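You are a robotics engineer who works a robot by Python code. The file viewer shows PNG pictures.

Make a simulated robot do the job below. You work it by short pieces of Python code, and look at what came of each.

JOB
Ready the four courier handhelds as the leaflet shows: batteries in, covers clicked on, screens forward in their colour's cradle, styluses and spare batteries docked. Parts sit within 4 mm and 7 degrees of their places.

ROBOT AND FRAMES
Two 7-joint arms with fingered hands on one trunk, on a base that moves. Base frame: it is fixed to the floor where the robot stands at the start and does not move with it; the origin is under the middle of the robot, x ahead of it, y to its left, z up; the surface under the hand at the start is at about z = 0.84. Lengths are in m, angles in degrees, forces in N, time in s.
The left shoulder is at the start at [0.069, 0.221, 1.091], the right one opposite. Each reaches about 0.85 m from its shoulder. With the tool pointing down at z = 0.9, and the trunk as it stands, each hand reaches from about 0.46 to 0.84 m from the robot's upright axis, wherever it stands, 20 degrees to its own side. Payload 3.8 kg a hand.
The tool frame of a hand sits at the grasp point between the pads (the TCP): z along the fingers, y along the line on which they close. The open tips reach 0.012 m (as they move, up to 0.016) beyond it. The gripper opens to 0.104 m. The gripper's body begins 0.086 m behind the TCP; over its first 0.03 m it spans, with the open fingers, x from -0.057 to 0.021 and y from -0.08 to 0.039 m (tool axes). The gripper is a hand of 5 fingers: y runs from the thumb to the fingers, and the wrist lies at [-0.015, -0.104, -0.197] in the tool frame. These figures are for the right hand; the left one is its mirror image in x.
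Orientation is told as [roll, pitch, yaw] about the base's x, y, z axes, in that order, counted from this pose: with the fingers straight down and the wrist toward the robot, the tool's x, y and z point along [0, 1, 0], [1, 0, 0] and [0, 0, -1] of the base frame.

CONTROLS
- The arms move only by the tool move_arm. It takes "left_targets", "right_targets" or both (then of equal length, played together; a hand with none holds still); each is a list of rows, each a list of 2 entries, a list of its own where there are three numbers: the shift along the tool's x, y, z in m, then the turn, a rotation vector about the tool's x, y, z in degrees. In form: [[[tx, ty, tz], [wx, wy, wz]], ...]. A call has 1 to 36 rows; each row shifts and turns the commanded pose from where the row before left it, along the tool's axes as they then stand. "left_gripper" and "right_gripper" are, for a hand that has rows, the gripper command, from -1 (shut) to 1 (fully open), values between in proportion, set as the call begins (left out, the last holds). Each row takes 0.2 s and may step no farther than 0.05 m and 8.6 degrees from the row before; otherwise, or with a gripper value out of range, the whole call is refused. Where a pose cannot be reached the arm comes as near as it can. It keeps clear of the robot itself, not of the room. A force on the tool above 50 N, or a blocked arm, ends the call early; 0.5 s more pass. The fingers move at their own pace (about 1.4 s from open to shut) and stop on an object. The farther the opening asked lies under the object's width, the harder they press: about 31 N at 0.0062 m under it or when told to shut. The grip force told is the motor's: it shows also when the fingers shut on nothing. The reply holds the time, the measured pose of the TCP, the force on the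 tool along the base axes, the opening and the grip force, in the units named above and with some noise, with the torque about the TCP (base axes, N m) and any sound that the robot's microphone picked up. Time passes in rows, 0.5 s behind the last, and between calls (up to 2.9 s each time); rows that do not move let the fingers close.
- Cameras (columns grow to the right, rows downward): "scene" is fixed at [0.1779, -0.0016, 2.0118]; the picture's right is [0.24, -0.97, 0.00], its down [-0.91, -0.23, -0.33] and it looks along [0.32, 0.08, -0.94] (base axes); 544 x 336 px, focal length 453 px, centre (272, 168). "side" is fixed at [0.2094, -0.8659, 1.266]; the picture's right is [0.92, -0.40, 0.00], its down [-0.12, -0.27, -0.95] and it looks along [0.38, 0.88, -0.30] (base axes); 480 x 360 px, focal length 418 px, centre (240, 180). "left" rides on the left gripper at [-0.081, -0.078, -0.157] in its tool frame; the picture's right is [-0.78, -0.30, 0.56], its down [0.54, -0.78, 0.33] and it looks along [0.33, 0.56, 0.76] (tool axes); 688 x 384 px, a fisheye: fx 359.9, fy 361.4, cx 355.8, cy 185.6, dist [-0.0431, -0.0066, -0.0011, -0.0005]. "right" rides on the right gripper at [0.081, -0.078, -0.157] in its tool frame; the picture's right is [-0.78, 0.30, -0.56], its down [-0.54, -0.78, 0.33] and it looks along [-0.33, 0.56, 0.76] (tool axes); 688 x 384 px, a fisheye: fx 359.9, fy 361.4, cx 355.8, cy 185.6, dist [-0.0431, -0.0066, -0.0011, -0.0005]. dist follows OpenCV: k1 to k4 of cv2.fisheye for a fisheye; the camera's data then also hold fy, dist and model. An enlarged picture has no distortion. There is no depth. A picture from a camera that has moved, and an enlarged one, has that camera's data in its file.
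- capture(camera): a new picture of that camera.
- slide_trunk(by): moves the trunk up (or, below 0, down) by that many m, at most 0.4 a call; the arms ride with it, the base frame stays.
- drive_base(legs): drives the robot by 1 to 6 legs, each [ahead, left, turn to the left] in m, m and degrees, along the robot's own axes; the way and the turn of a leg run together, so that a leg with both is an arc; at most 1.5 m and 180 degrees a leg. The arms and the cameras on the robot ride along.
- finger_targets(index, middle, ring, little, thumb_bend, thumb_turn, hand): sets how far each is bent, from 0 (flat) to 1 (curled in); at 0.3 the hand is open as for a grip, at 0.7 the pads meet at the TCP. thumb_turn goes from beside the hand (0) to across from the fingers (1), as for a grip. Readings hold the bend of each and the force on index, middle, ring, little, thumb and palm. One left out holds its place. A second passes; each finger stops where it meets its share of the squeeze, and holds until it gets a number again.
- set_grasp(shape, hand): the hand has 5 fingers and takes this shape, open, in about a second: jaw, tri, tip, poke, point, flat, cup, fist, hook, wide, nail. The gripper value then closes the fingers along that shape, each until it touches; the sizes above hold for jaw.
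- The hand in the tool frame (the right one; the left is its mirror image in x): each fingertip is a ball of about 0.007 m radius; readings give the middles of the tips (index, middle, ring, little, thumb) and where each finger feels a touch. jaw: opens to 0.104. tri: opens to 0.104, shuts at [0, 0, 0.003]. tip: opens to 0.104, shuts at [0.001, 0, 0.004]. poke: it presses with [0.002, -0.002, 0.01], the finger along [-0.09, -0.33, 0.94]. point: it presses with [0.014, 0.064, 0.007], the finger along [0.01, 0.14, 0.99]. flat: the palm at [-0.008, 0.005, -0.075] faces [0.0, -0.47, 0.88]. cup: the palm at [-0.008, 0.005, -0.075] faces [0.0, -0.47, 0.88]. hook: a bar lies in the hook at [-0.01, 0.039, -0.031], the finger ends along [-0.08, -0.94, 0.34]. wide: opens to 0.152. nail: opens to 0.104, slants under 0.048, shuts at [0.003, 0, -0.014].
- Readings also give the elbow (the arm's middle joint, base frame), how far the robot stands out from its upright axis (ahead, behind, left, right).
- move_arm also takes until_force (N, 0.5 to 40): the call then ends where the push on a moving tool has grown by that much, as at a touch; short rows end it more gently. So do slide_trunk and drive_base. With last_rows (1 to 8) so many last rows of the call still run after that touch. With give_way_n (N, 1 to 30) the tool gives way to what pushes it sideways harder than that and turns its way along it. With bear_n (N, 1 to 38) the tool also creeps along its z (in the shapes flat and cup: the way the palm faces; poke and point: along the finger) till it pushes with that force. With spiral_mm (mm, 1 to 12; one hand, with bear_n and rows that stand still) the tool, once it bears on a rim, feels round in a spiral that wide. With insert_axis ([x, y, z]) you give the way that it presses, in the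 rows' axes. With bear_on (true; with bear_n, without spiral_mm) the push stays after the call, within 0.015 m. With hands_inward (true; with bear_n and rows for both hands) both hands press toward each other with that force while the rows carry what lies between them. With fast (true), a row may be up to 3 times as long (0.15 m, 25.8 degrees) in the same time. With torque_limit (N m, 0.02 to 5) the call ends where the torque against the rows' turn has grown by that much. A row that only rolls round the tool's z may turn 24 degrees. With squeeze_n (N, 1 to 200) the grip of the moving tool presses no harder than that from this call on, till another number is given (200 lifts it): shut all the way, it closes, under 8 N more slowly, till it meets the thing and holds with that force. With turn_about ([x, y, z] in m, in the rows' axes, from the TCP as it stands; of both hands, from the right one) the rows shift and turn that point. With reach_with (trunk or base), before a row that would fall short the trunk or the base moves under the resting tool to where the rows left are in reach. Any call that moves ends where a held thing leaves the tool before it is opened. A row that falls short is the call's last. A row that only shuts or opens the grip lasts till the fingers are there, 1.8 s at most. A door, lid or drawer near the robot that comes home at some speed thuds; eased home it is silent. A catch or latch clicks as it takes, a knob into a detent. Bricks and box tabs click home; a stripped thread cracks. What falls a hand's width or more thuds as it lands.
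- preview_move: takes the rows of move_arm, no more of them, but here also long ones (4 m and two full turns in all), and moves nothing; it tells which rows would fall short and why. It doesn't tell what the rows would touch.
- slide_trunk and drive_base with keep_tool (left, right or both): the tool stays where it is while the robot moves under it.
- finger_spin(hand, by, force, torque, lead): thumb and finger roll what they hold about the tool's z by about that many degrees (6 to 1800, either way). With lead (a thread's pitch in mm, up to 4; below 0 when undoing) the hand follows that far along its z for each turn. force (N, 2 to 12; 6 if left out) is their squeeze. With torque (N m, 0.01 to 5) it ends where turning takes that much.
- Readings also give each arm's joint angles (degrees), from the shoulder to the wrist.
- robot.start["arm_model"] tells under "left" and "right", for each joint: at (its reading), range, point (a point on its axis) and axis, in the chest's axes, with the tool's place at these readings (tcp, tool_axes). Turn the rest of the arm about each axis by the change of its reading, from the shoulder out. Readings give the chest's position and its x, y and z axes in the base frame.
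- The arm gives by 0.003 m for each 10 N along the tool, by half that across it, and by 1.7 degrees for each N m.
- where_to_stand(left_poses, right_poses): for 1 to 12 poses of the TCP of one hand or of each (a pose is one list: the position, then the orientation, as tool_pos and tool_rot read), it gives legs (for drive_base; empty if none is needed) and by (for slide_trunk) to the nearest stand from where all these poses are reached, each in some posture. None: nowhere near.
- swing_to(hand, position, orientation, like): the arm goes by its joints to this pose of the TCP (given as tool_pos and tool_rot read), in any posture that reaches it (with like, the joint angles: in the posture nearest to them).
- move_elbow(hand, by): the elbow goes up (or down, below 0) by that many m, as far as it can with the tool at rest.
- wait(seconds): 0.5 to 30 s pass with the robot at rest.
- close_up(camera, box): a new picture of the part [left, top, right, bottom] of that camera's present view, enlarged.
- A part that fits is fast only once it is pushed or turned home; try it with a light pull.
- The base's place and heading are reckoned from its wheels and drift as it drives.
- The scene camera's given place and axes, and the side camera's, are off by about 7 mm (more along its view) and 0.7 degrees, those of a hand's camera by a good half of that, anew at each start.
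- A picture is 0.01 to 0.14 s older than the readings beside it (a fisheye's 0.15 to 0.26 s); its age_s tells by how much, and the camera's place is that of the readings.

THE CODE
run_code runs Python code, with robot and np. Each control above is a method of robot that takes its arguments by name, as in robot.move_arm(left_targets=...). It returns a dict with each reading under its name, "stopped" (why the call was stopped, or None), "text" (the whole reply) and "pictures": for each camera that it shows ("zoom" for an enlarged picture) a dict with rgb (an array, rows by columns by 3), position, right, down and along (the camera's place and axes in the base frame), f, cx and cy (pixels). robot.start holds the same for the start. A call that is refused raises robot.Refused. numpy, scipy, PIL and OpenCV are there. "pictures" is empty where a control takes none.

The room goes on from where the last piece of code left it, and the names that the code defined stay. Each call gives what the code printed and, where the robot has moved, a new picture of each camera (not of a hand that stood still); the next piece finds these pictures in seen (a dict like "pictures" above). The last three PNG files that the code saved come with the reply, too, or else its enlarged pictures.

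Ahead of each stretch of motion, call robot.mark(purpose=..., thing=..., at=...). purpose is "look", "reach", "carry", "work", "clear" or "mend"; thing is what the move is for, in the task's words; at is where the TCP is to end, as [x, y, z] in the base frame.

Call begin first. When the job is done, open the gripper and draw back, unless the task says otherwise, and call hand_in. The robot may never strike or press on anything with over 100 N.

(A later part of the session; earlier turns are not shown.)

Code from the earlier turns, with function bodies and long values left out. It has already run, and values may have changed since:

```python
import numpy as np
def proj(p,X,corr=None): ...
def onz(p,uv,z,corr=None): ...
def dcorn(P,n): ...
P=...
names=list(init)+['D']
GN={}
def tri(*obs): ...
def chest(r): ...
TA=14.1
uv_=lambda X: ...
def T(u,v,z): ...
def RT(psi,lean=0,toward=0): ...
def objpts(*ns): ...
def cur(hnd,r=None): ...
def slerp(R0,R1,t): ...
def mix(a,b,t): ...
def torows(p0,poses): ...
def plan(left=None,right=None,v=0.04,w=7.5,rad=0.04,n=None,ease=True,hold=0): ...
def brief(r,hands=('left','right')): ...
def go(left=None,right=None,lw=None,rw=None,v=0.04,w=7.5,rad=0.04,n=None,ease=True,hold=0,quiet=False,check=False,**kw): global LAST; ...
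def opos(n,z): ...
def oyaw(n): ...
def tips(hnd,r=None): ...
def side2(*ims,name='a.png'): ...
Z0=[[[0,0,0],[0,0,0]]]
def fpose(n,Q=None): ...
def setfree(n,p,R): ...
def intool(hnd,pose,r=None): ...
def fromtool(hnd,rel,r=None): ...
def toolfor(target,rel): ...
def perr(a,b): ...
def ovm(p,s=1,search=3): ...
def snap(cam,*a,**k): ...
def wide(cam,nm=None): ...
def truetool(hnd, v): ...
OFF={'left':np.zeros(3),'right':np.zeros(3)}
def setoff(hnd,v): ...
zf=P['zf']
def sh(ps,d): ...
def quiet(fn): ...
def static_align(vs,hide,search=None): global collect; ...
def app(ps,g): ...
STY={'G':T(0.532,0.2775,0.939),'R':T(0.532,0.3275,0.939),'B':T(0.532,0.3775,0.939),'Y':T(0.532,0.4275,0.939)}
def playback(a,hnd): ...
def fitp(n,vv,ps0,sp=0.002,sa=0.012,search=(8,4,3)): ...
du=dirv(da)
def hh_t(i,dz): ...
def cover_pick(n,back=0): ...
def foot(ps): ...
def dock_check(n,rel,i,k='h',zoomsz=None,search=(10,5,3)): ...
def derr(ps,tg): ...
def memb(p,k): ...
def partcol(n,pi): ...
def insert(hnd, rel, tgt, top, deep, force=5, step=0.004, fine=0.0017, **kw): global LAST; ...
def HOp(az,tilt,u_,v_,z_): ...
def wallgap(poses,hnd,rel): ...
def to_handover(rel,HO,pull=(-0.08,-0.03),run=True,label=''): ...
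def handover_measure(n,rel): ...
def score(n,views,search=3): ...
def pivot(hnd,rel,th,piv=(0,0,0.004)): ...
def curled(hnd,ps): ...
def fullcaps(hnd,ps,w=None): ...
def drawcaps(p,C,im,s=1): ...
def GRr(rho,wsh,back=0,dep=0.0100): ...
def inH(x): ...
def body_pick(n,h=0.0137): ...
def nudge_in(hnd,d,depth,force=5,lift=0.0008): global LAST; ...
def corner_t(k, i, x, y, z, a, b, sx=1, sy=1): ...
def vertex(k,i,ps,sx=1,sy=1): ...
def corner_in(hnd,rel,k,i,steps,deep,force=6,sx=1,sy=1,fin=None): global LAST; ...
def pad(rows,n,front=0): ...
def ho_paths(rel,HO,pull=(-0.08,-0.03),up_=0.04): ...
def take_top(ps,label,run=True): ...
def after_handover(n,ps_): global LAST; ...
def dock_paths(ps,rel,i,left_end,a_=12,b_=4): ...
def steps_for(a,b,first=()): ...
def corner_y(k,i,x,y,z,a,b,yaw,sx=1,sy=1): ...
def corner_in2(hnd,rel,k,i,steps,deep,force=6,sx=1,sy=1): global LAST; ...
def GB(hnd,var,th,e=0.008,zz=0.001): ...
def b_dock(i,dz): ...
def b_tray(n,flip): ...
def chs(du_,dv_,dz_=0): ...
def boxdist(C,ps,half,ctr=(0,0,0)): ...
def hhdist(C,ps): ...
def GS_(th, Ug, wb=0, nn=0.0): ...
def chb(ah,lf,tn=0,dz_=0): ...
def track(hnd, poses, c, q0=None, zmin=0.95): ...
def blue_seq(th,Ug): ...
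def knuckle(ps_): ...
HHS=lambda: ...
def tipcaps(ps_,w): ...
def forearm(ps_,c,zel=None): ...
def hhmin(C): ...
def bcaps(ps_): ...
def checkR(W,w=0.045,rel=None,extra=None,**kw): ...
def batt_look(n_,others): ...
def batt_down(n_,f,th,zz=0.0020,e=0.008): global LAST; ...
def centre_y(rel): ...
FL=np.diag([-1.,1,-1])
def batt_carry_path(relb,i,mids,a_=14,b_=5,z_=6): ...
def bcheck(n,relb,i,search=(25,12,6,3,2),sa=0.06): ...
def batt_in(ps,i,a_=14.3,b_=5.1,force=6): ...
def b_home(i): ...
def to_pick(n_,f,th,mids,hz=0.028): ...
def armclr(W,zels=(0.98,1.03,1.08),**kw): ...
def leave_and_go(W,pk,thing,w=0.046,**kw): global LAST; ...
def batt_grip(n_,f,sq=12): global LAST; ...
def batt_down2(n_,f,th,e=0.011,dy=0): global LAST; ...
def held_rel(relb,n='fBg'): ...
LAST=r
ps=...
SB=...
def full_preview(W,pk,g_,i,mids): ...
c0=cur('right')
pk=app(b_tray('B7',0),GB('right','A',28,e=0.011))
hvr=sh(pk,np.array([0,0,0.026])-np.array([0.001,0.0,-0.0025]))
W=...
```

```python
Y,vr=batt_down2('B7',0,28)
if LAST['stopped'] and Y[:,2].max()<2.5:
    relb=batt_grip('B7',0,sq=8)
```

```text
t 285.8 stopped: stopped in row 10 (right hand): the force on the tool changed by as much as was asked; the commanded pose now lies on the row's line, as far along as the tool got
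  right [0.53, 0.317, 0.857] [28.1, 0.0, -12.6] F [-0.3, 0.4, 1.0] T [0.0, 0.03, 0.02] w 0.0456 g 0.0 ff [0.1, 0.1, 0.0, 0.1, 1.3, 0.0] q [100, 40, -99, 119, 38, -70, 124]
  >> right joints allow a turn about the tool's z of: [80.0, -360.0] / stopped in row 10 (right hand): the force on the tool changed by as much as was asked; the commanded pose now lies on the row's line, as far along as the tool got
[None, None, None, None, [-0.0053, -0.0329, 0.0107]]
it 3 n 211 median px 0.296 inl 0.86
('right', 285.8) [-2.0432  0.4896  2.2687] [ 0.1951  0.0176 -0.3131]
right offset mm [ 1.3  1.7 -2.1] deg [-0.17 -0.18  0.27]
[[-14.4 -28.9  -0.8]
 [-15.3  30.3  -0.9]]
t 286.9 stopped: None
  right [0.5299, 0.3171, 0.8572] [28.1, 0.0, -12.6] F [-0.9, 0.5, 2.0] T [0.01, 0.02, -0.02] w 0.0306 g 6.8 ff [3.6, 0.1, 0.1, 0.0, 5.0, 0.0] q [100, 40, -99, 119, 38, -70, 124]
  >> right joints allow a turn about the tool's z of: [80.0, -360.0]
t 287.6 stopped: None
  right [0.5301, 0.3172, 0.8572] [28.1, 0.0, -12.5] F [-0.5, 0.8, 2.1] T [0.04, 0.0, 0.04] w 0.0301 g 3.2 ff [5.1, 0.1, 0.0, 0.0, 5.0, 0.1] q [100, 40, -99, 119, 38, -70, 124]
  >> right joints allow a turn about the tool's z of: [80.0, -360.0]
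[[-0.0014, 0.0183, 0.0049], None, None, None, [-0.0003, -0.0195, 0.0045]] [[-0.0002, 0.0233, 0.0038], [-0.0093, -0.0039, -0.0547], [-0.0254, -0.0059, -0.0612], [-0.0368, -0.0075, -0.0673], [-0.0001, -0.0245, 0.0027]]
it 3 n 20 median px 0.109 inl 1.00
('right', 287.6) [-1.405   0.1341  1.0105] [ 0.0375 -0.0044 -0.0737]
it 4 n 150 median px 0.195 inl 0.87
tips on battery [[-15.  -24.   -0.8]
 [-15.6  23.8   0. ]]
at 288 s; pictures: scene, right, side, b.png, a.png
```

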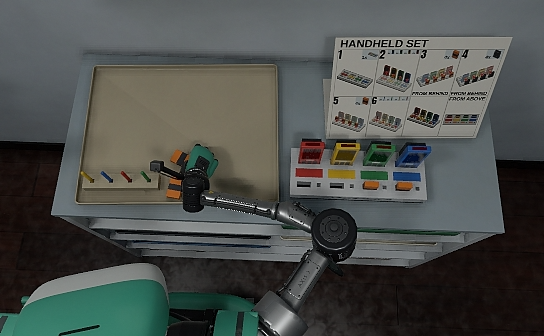

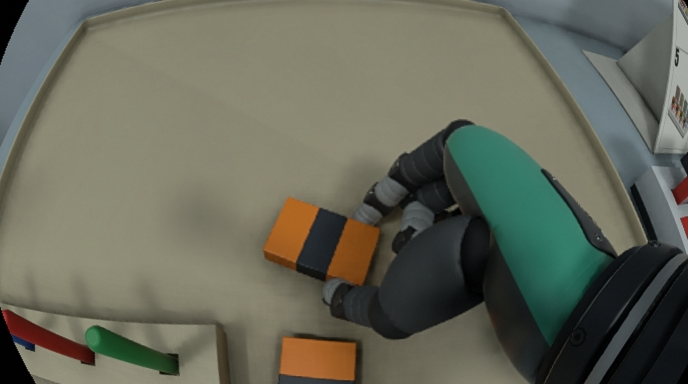

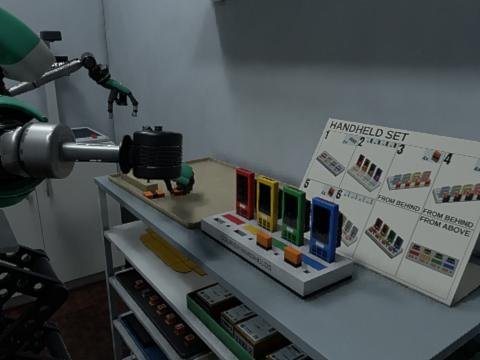

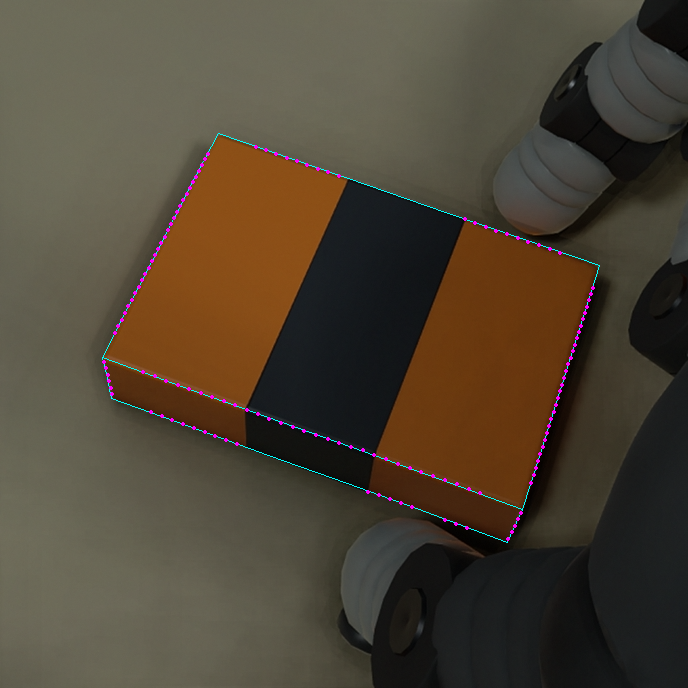

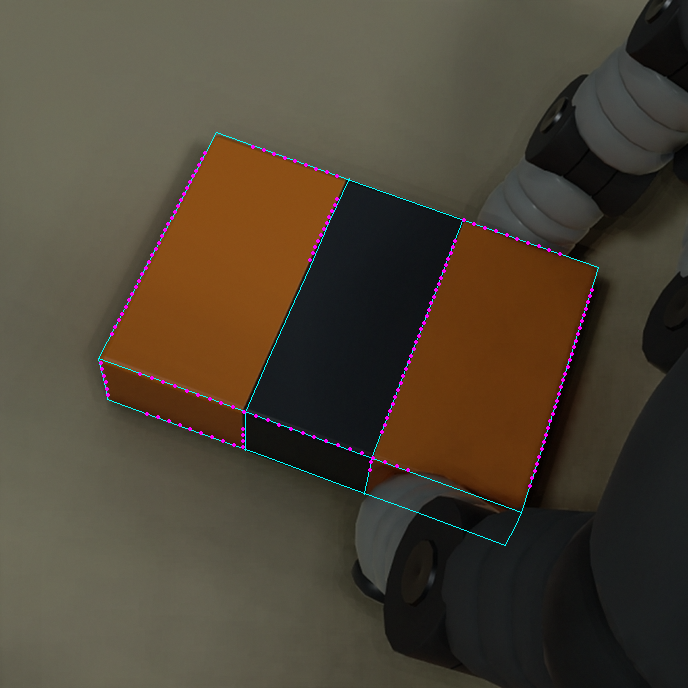

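```python
c0=cur('right'); robot.mark(purpose='carry',thing='spare battery to the yellow cradle',at=toolfor(b_home(1),relb)[0].tolist())
r=robot.move_arm(right_targets=torows(c0,[sh(c0,[0,0,0.005]),sh(c0,[0,0,0.016])])+Z0*2); LAST=r; brief(r,['right']); print(r.get('right_touch'))
relb=held_rel(relb)
```

```text
t 288.4 stopped: None
  right [0.5286, 0.3159, 0.8724] [28.0, 0.0, -12.5] F [0.4, 0.0, -0.4] T [-0.02, -0.01, 0.0] w 0.0302 g 3.8 ff [3.9, 0.0, 0.0, 0.0, 3.9, 0.0] q [101, 41, -98, 120, 40, -72, 123]
  >> right joints allow a turn about the tool's z of: [80.0, -360.0]
[[-0.0004, 0.0188, 0.0038], None, None, None, [-0.0004, -0.0177, 0.0036]]
it 4 n 162 median px 0.395 inl 0.80
change (array([-2.0247,  0.6389,  3.4496]), array([ 0.4732, -3.3501,  0.1063])) tips [[-15.  -23.3   2.5]
 [-15.5  24.5   2.9]]
at 288 s; pictures: scene, right, side, a.png
```

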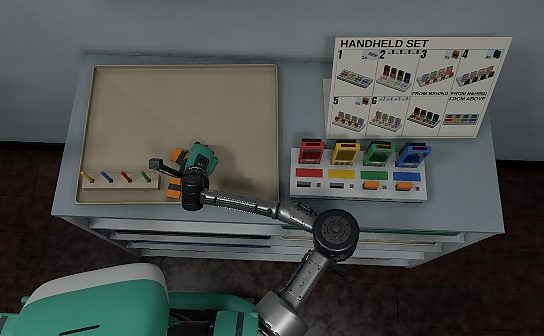

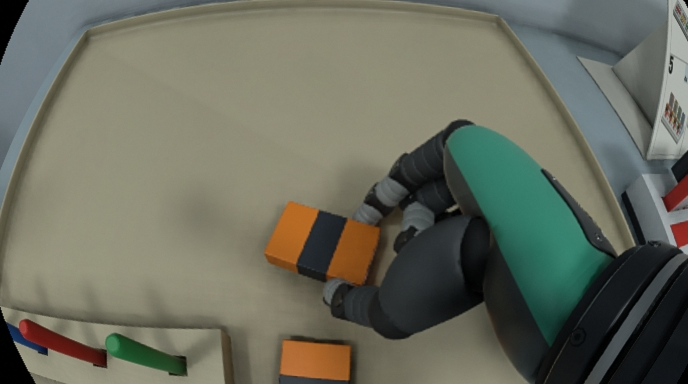

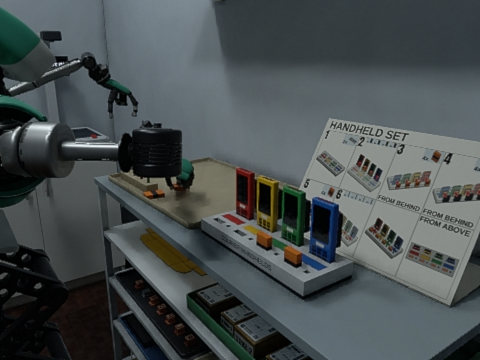

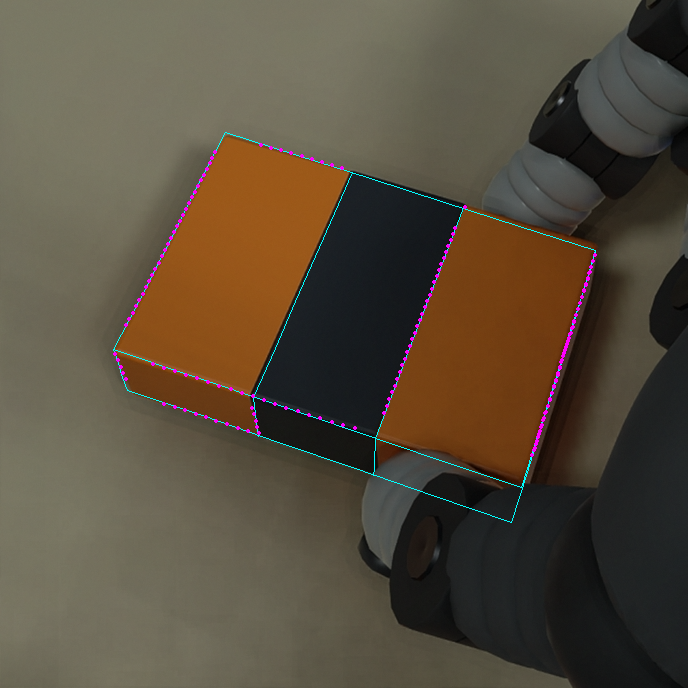

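```python
def held_rel2(relb,n='fBg',angs=(0,-4,-8,-12,-18,-25)):
    nm=names+[n]; setfree(n,*fromtool('right',relb)); v=snap('right',objpts(n),nm=nm,margin=30); GN.setdefault(v['grp'],np.zeros(6)); tp=truetool('right',v); res=[]
    for th in angs:
        p0=app(tp,pivot('right',relb,th)); q=quiet(lambda:fitp(n,[v],p0,sp=0.001,sa=0.04,search=(10,6,3,2))); q=fpose(n)
        rel=(tp[1].T@(q[0]-tp[0]),tp[1].T@q[1]); s=score(n,[v],2); res.append((s,rel,q))
        print(th,s,'rot',perr(rel,relb)[1].round(1),'tips',((np.array(LAST['right_fingertips'])[[0,4]]-rel[0])@rel[1]@FL*1000).round(1).tolist())
    s,rel,q=max(res,key=lambda x:x[0]); setfree(n,*q); ovm(v).save('a.png'); return rel
ft=np.array(LAST['right_fingertips'])[[0,4]].mean(0); R_=GB('right','A',28)[1].T
rel0=(ft-R_@np.array([-0.0153,0,-0.0004]),R_@FL)
relb=held_rel2(rel0)
```

```text
0 159 rot [ 0.4 -5.5  0.4] tips [[-14.5, -23.8, 0.1], [-15.1, 24.0, 0.5]]
-4 161 rot [ 0.6 -2.9  0.3] tips [[-15.0, -23.3, 2.3], [-15.4, 24.5, 2.8]]
-8 162 rot [ 0.6 -3.   0.4] tips [[-15.0, -23.3, 2.4], [-15.5, 24.5, 2.7]]
-12 159 rot [ 0.4 -5.4  0.3] tips [[-14.6, -23.7, 0.2], [-15.2, 24.1, 0.8]]
-18 90 rot [ 0.8 -8.4  0.6] tips [[-15.8, -22.5, 3.2], [-16.5, 25.3, 3.3]]
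-25 65 rot [  1.  -28.4   0.5] tips [[-16.6, -22.7, -0.4], [-17.2, 25.1, -0.5]]
at 288 s; pictures: a.png
```

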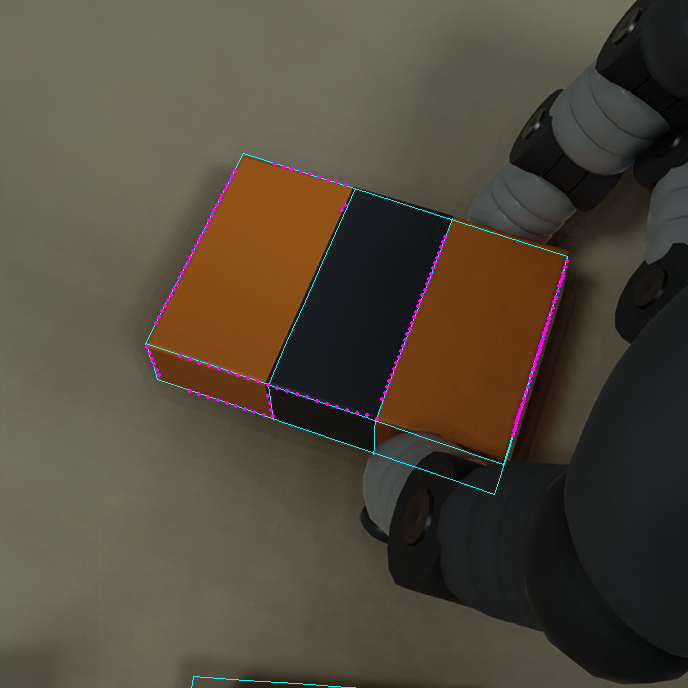

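```python
relb=pivot('right',rel0,-6.0,piv=ft)
c0=cur('right'); hv=sh(toolfor(corner_t('b',1,3,3,7,14,5,sx=-1),relb),-np.array([0.003,0,-0.001]))
W=[sh(c0,[0,0,0.045]),(T(0.595,0.04,0.955),RT(22,16,-125)),(T(0.51,-0.12,0.957),RT(66,26,185)),sh(hv,[0,0,0.016]),hv]
def bcheck2(n,relb,i,angs=(0,-6,-12,6)):
    nm=names+[n]; setfree(n,*fromtool('right',relb)); X=np.vstack([objpts(n),dcorn(P,'b%d'%i)])
    w=wide('right',nm); quiet(lambda:static_align([w],[n]))
    v=snap('right',np.vstack([X,dcorn(P,'p%d'%i),dcorn(P,'s%d'%i)]),nm=nm,margin=12); quiet(lambda:static_align([w,v],[n])); setoff('right',v)
    s1=snap('side',X,nm=nm,margin=8,minsz=60); s3=snap('scene',X,nm=nm,minsz=56); tp=truetool('right',v); res=[]
    for th in angs:
        quiet(lambda:fitp(n,[v,s1,s3],app(tp,pivot('right',relb,th)),sp=0.002,sa=0.05,search=(15,8,4,3,2))); q=fpose(n); s=score(n,[v,s1,s3],2); res.append((s,q)); print(th,s,end=' '); vertex('b',i,q,-1)
    ps=max(res,key=lambda x:x[0])[1]; setfree(n,*ps); side2(ovm(v),ovm(s1,2)); ovm(s3,2).save('b.png'); return ps,(v,s1,s3)
if checkR(W,w=0.032,rel=relb,rad=0.03,hold=4,v=0.03,w_deg=None) if False else checkR(W,w=0.032,rel=relb,rad=0.03,hold=4,v=0.03):
    L=playback(plan(None,W,rad=0.03,hold=4,v=0.03),'right'); print([round(float((app(x,relb)[0]-0.028*app(x,relb)[1][:,0])[2]),3) for x in L])
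    r=go(None,W,rad=0.03,hold=4,v=0.03); print(r.get('right_touch'),r['right_elbow'])
    if not r['stopped']: ps,vv=bcheck2('fBs1',relb,1)
```

```text
hand-hh [196, 196, 189, 171, 154, 138, 121, 106, 92, 80, 70, 53, 36, 28, 29, 34, 41, 44, 44, 41, 40, 40, 40, 40, 40]
arm-hh [169, 172, 175, 174, 172, 166, 155, 144, 132, 126, 126, 132, 139, 147, 155, 161, 164, 163, 161, 157, 152, 152, 152, 152, 152]
margin [24, 24, 23, 21, 21, 21, 21, 22, 24, 24, 23, 23, 23, 23, 24, 25, 28, 32, 32, 29, 30, 30, 30, 30, 30]
sty [77, 77, 81, 94, 111, 128, 148, 168, 189, 208, 229, 251, 275, 295, 313, 335, 360, 388, 416, 436, 436, 436, 436, 436, 436]
reach [365, 363, 358, 351, 348, 348, 351, 356, 362, 364, 360, 357, 356, 358, 362, 369, 381, 398, 418, 432, 433, 433, 433, 433, 433]
24 every row is in reach
[0.865, 0.88, 0.907, 0.916, 0.919, 0.923, 0.926, 0.929, 0.932, 0.932, 0.93, 0.928, 0.925, 0.923, 0.921, 0.919, 0.916, 0.913, 0.91, 0.903, 0.892, 0.892, 0.892, 0.892, 0.892]
t 293.3 stopped: None
  right [0.5569, -0.087, 0.9347] [-41.8, -5.1, 100.2] F [0.4, 0.4, -0.5] T [0.01, 0.03, -0.02] w 0.0316 g 3.8 ff [3.6, 0.0, 0.0, 0.1, 3.7, 0.1] q [115, 102, -101, 103, 137, -58, -116]
  >> right joints allow a turn about the tool's z of: [100.0, -110.0]
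[[0.0002, 0.0163, 0.0039], None, None, None, [0.0007, -0.0188, 0.0039]] [0.1308, -0.262, 1.0728]
right offset mm [ 4.8 -0.4 -0.8] deg [-0.07  0.76 -0.14]
0 189 vertex x,y,z [-1.46  3.28  4.72] a,b,yaw [13.25  5.63  0.12]
-6 189 vertex x,y,z [-1.46  3.28  4.72] a,b,yaw [13.24  5.63  0.12]
-12 189 vertex x,y,z [-1.47  3.28  4.73] a,b,yaw [13.22  5.63  0.12]
6 188 vertex x,y,z [-1.45  3.28  4.72] a,b,yaw [13.27  5.63  0.12]
at 293 s; pictures: scene, right, side, a.png, b.png
```

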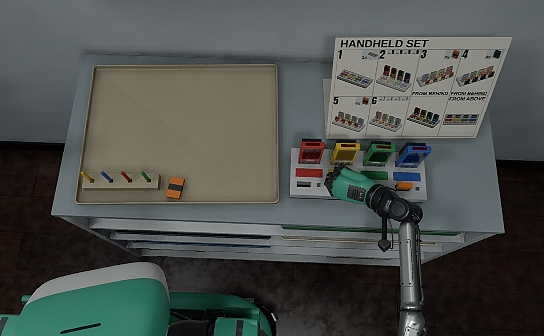

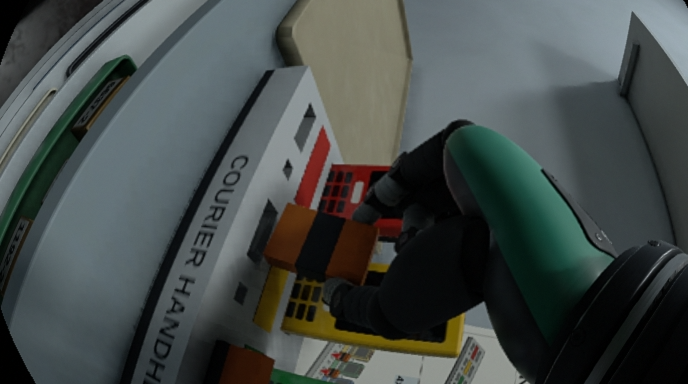

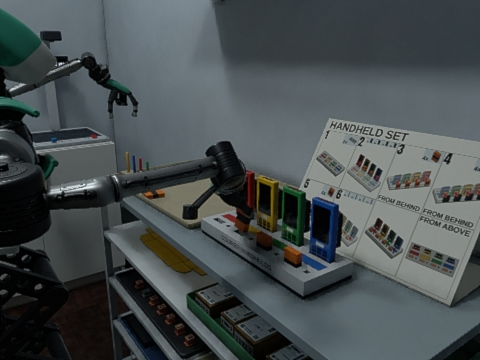

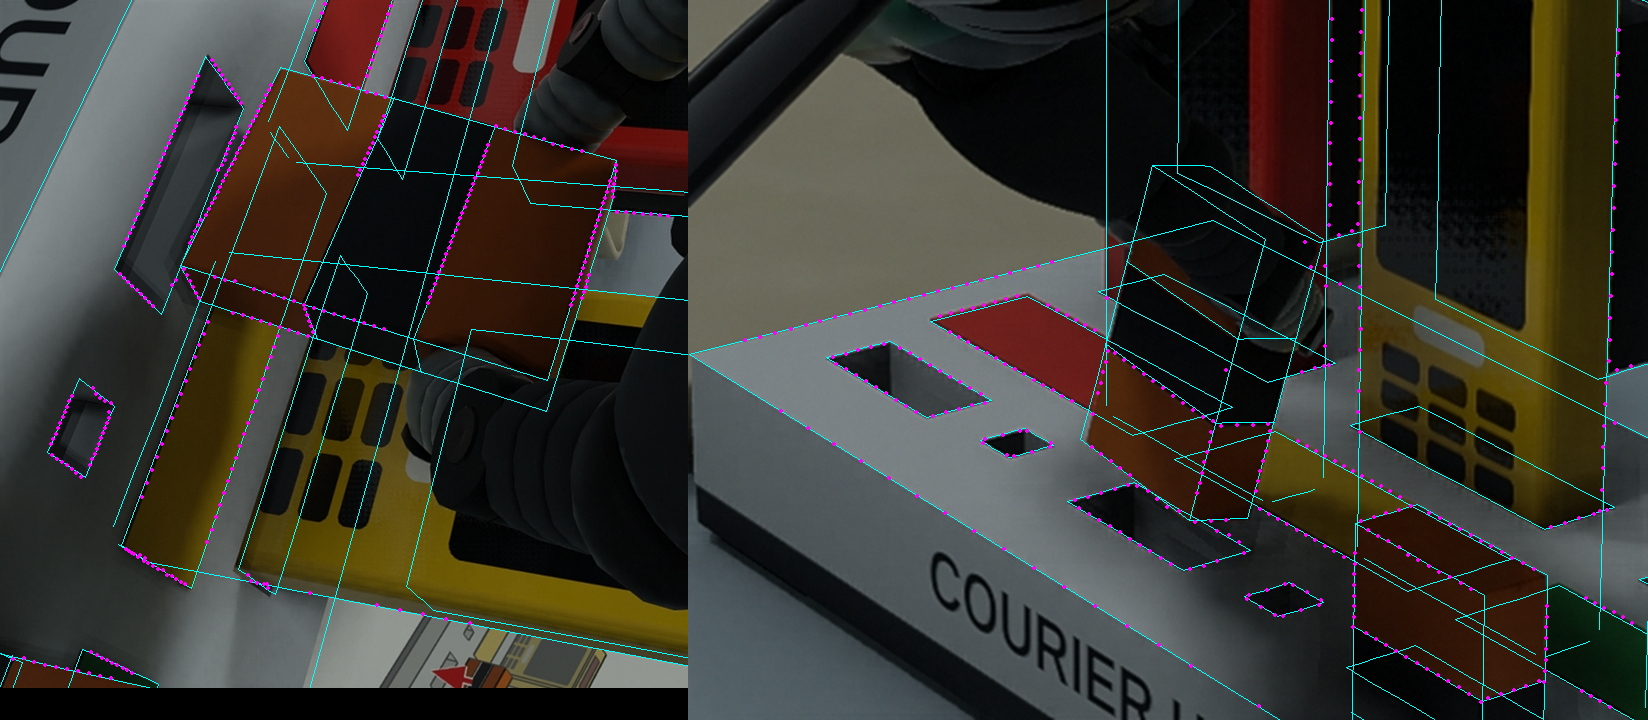

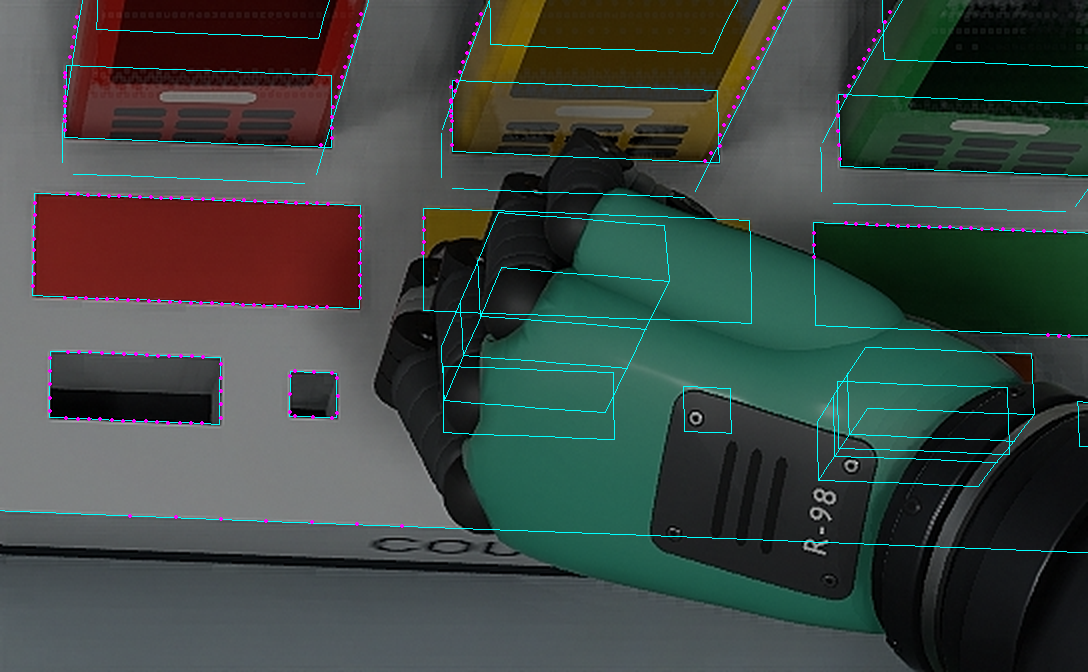

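```python
import inspect
rl=intool('right',ps)
robot.mark(purpose='carry',thing='spare battery into its slot',at=toolfor(corner_t('b',1,0.95,0.8,-28,0,0,sx=-1),rl)[0].tolist())
a=cur('right'); poses=[toolfor(corner_y('b',1,2.4,2.3,3.5,13.3,5.3,-0.4,-1,1),rl),toolfor(corner_y('b',1,2.4,2.2,1.8,13.3,5.3,-0.4,-1,1),rl)]
r=robot.move_arm(right_targets=torows(a,poses)+Z0*2); LAST=r; brief(r,['right']); vertex('b',1,fromtool('right',rl),-1)
ps,vv=bcheck2('fBs1',rl,1,angs=(0,-4,4))
```

```text
t 294.2 stopped: None
  right [0.5549, -0.0893, 0.932] [-41.9, -4.4, 99.2] F [0.3, 0.1, -0.2] T [0.02, -0.01, 0.01] w 0.0316 g 4.1 ff [3.7, 0.0, 0.0, 0.1, 3.9, 0.0] q [114, 104, -100, 104, 135, -57, -114]
  >> right joints allow a turn about the tool's z of: [100.0, -120.0]
vertex x,y,z [1.17 0.76 2.22] a,b,yaw [13.12  5.05 -0.96]
right offset mm [ 3.   0.9 -0.2] deg [-0.14  0.81  0.05]
0 190 vertex x,y,z [2.73 2.32 2.88] a,b,yaw [13.28  4.83 -0.74]
-4 190 vertex x,y,z [2.73 2.32 2.88] a,b,yaw [13.27  4.83 -0.74]
4 190 vertex x,y,z [2.74 2.32 2.88] a,b,yaw [13.29  4.83 -0.74]
at 294 s; pictures: scene, right, side, a.png, b.png
```

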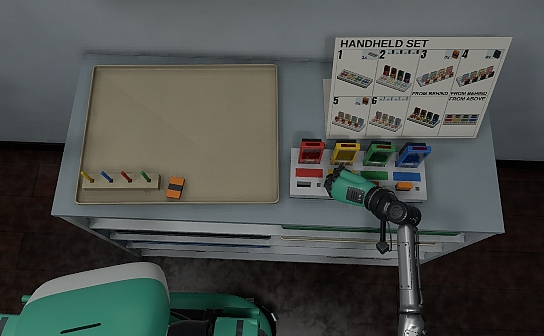

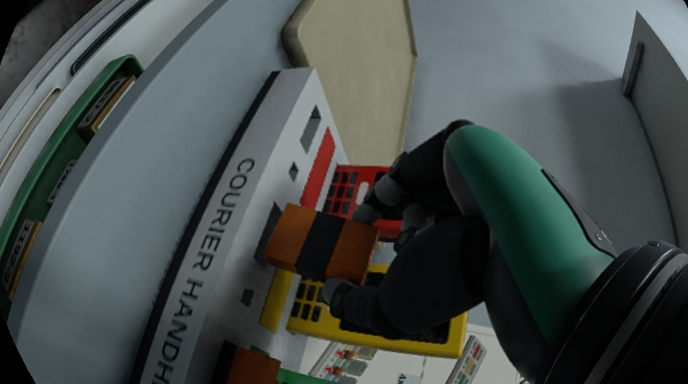

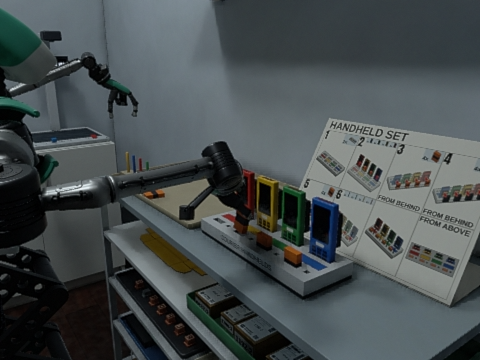

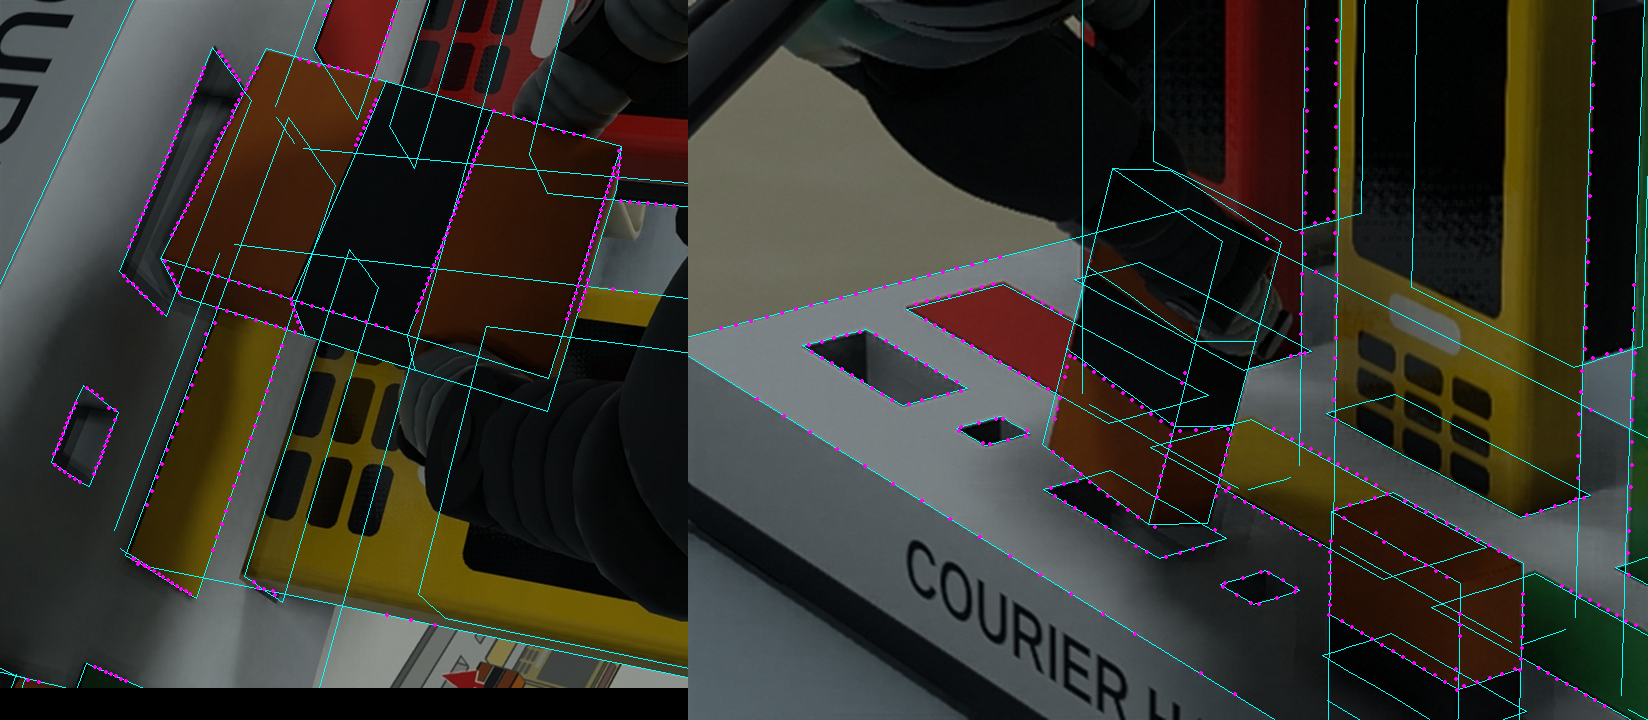

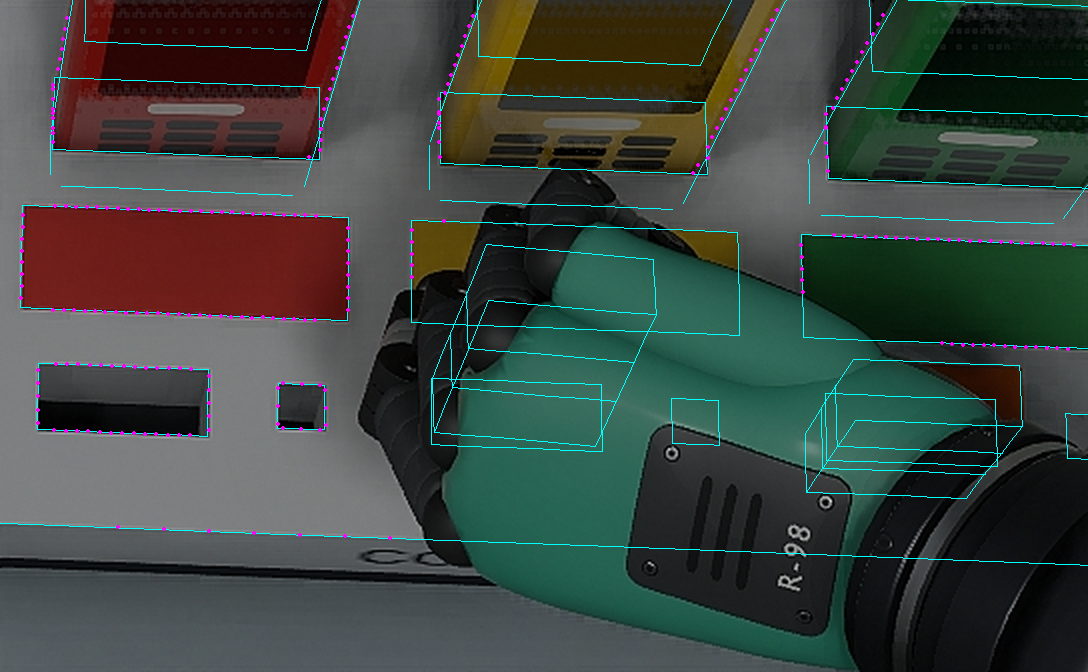

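```python
SB0=list(SB); SB=SB0[1:]
rl=batt_in(ps,1,13.3,5.0,force=5.5); SB=SB0
X=np.vstack([objpts('fBs1'),dcorn(P,'b1')]); setfree('fBs1',*fromtool('right',rl)); nm=names+['fBs1']
v=snap('right',X,nm=nm,margin=15); s1=snap('side',X,nm=nm,margin=8,minsz=60); side2(ovm(v),ovm(s1,2))
```

```text
t 298.1 stopped: stopped in row 16 (right hand): the force on the tool changed by as much as was asked; the commanded pose now lies on the row's line, as far along as the tool got
  right [0.546, -0.0866, 0.8963] [-55.8, -0.1, 100.5] F [0.3, -0.6, 0.7] T [-0.02, 0.0, 0.0] w 0.0297 g 6.6 ff [6.2, 0.1, 0.0, 0.0, 6.5, 0.0] q [118, 112, -112, 112, 138, -44, -135]
  >> right joints allow a turn about the tool's z of: [100.0, -140.0] / stopped in row 16 (right hand): the force on the tool changed by as much as was asked; the commanded pose now lies on the row's line, as far along as the tool got
vertex x,y,z [ -0.41   3.07 -29.61] a,b,yaw [-0.49  0.17  0.04]
[[0.0, 0.018, 0.0037], None, None, None, [-0.0005, -0.0177, 0.0027]] [0.0862, -0.2626, 1.0542]
at 298 s; pictures: scene, right, side, a.png
```

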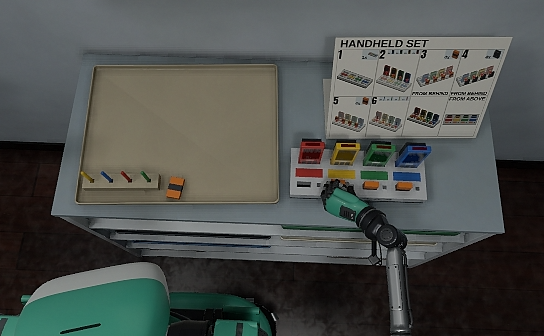

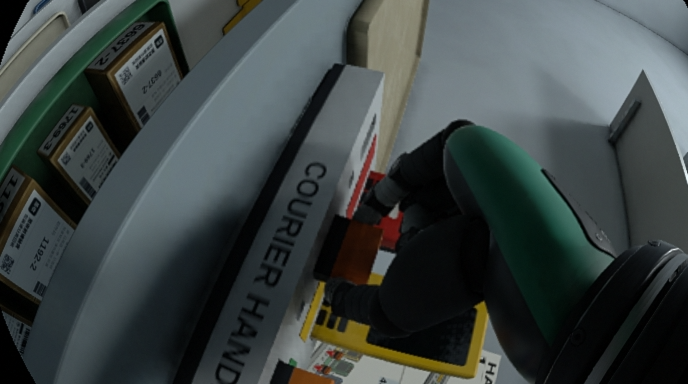

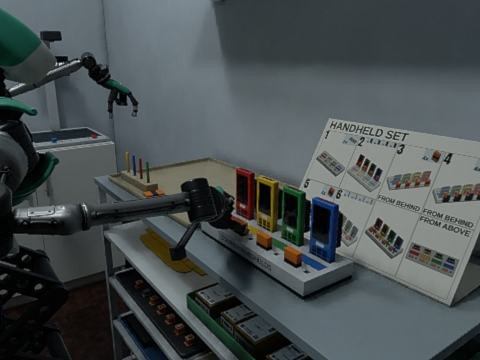

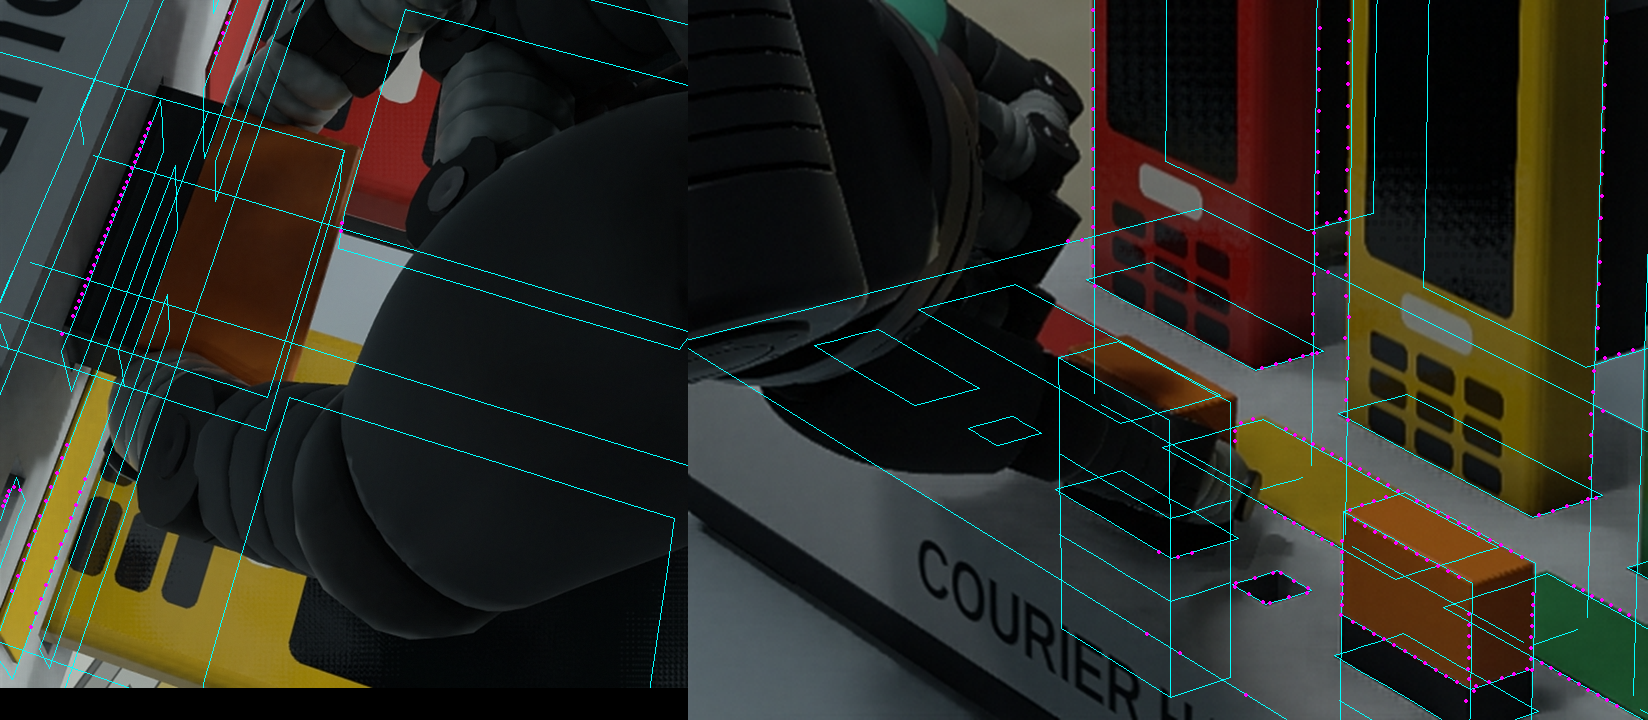

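```python
setfree('fBs1',*b_home(1)); names.append('fBs1')
print(STY)
print([k for k in P if 'B8' in k], opos('B8',zf), oyaw('B8'))
z=robot.close_up(camera='scene',box=[72,158,200,212])['pictures']['zoom']
from PIL import Image
Image.fromarray(z['rgb']).save('a.png'); print(z['rgb'].shape)
```

```text
{'G': array([0.4484, 0.3987, 0.939 ]), 'R': array([0.4362, 0.4472, 0.939 ]), 'B': array([0.424 , 0.4957, 0.939 ]), 'Y': array([0.4118, 0.5442, 0.939 ])}
['B8x', 'B8y', 'B8a'] [0.452  0.3288 0.8457] 2.7006697669091144
(336, 544, 3)
at 298 s; pictures: a.png
```

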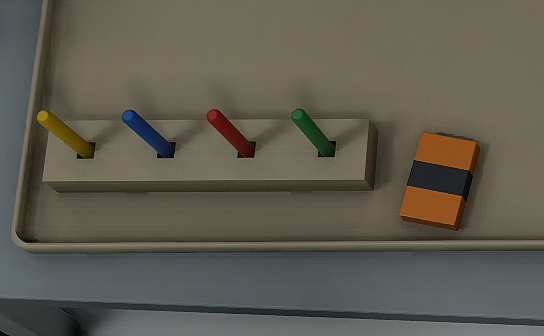

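```python
Xs=np.array([p for p in STY.values()]+[p-[0,0,0.095] for p in STY.values()])
sA=snap('scene',Xs[[0,1,4,5]],nm=names,margin=14,minsz=56); sB=snap('scene',Xs[[2,3,6,7]],nm=names,margin=14,minsz=56); sC=snap('side',Xs,nm=names,margin=14,minsz=60)
from PIL import ImageDraw
def mk(p,X,s=2,fn=None,col='magenta'):
    im=Image.fromarray(p['rgb']).resize((p['rgb'].shape[1]*s,p['rgb'].shape[0]*s),Image.BICUBIC); d=ImageDraw.Draw(im)
    for u,v in proj(p,X): u=(u+0.5)*s-0.5; v=(v+0.5)*s-0.5; d.line([u-4,v,u+4,v],fill=col); d.line([u,v-4,u,v+4],fill=col)
    if fn: im.save(fn)
    return im
mk(sA,Xs,2,'a.png'); mk(sB,Xs,2,'b.png'); mk(sC,Xs,2,'c.png'); print(sA['rgb'].shape,sC['rgb'].shape,sA['f'],sC['f'])
```

```text
(336, 544, 3) (360, 480, 3) 2718.1 2277.4
at 298 s; pictures: a.png, b.png, c.png
```

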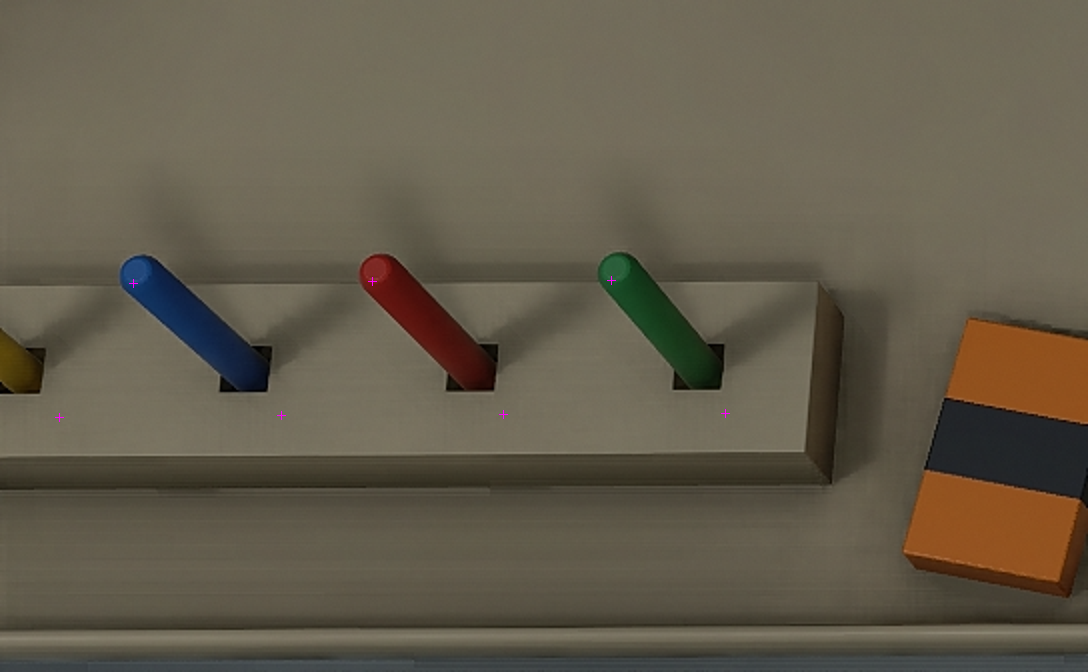

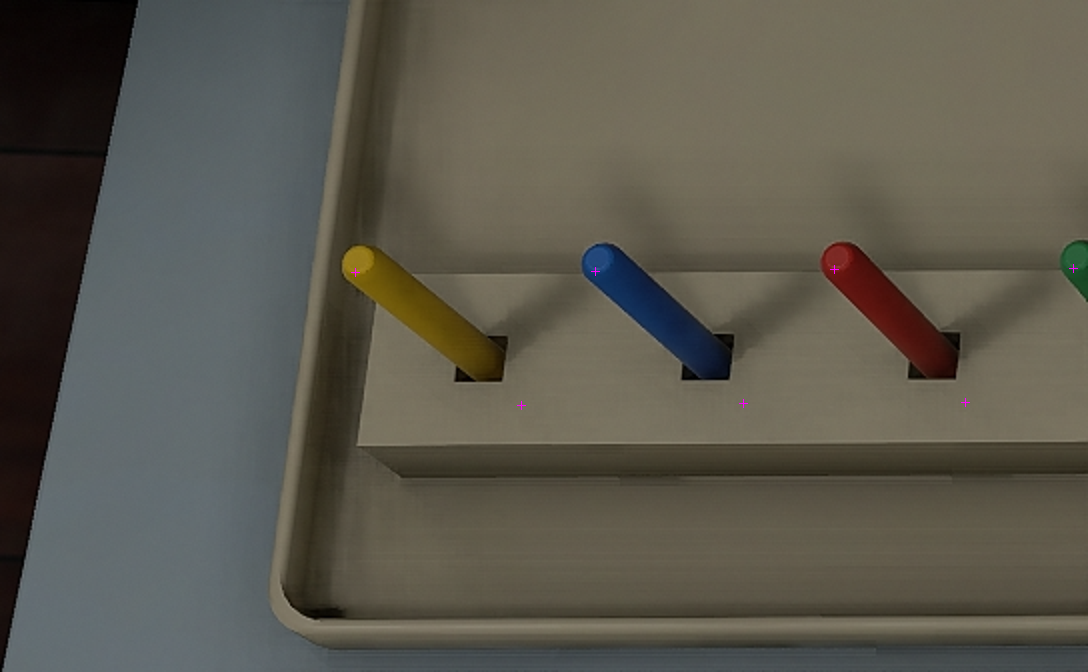

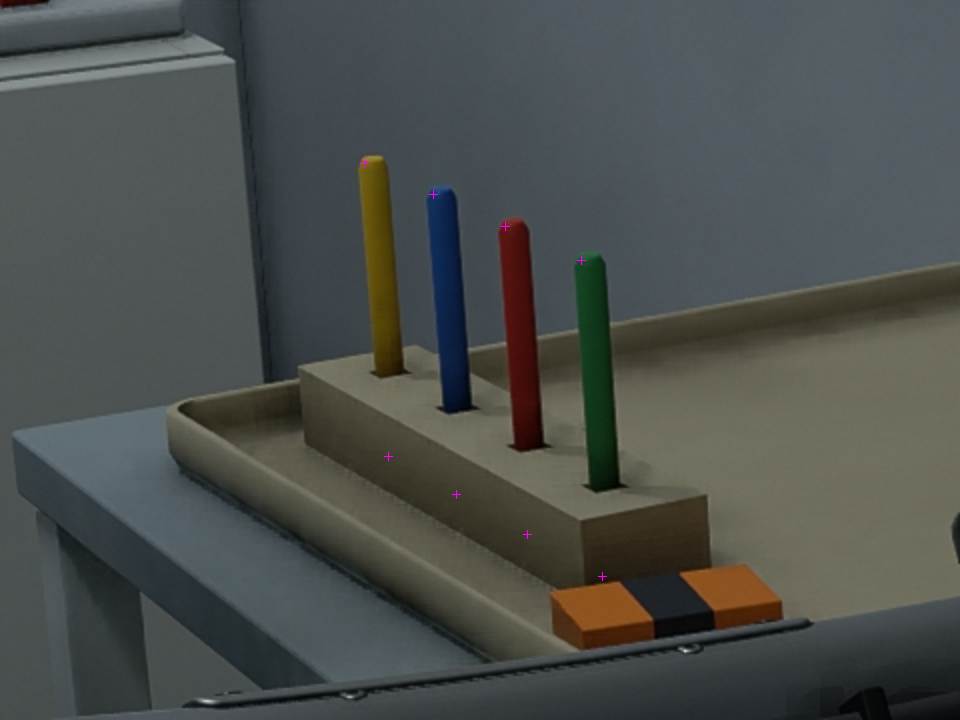

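```python
h=lambda u,v:((u+0.5)/2-0.5,(v+0.5)/2-0.5)
obs={'G':((sA,h(615,268)),(sC,h(590,254))),'R':((sA,h(376.5,269.5)),(sC,h(513,219.5))),'B':((sA,h(137,271)),(sC,h(441.5,187.5))),'Y':((sB,h(359,261)),(sC,h(373,157)))}
for k,o in obs.items():
    X,e=tri(*o); print(k,X.round(4),np.round(uv_(X),4),round(e*1000,2))
for nme,o in {'fr':((sA,h(805,452)),(sC,h(581,520))),'br':((sA,h(818,282)),(sC,h(707,494))),'fl':((sB,h(357,445)),(sC,h(299,366))),'hG':((sA,h(698,367)),(sC,h(604,486))),'hR':((sA,h(472,367.5)),(sC,h(528,446))),'hB':((sA,h(245.5,368.5)),(sC,h(456,408))),'hY':((sB,h(481,358.5)),(sC,h(389,372)))}.items():
    X,e=tri(*o); print(nme,X.round(4),np.round(uv_(X),4),round(e*1000,2))
print(np.round(uv_(opos('B8',zf)),4), oyaw('B8')-TA)
print(onz(sA,[h(674,389),h(724,345)],0.871))
```

```text
G [0.4507 0.3982 0.9409] [[0.5342 0.2764 0.9409]] 0.11
R [0.4384 0.4464 0.9411] [[0.534  0.3262 0.9411]] 0.02
B [0.4264 0.4949 0.9411] [[0.5341 0.3761 0.9411]] 0.12
Y [0.4142 0.5434 0.9411] [[0.5341 0.4262 0.9411]] 0.17
fr [0.4377 0.3695 0.8714] [[0.5145 0.2517 0.8714]] 0.03
br [0.4759 0.3791 0.8714] [[0.554  0.2518 0.8714]] 0.07
fl [0.3893 0.5634 0.8714] [[0.5148 0.4516 0.8714]] 0.07
hG [0.4506 0.3986 0.8715] [[0.5341 0.2769 0.8715]] 0.1
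hR [0.4385 0.4471 0.8716] [[0.5342 0.3268 0.8716]] 0.26
hB [0.4263 0.4956 0.8717] [[0.5342 0.3768 0.8717]] 0.35
hY [0.4142 0.544  0.8717] [[0.5342 0.4267 0.8717]] 0.16
[[0.5185 0.2088 0.8457]] -11.399330233090886
[[0.4447 0.4023 0.871 ]
 [0.457  0.3949 0.871 ]]
at 298 s; pictures: none, as the robot has not moved
```

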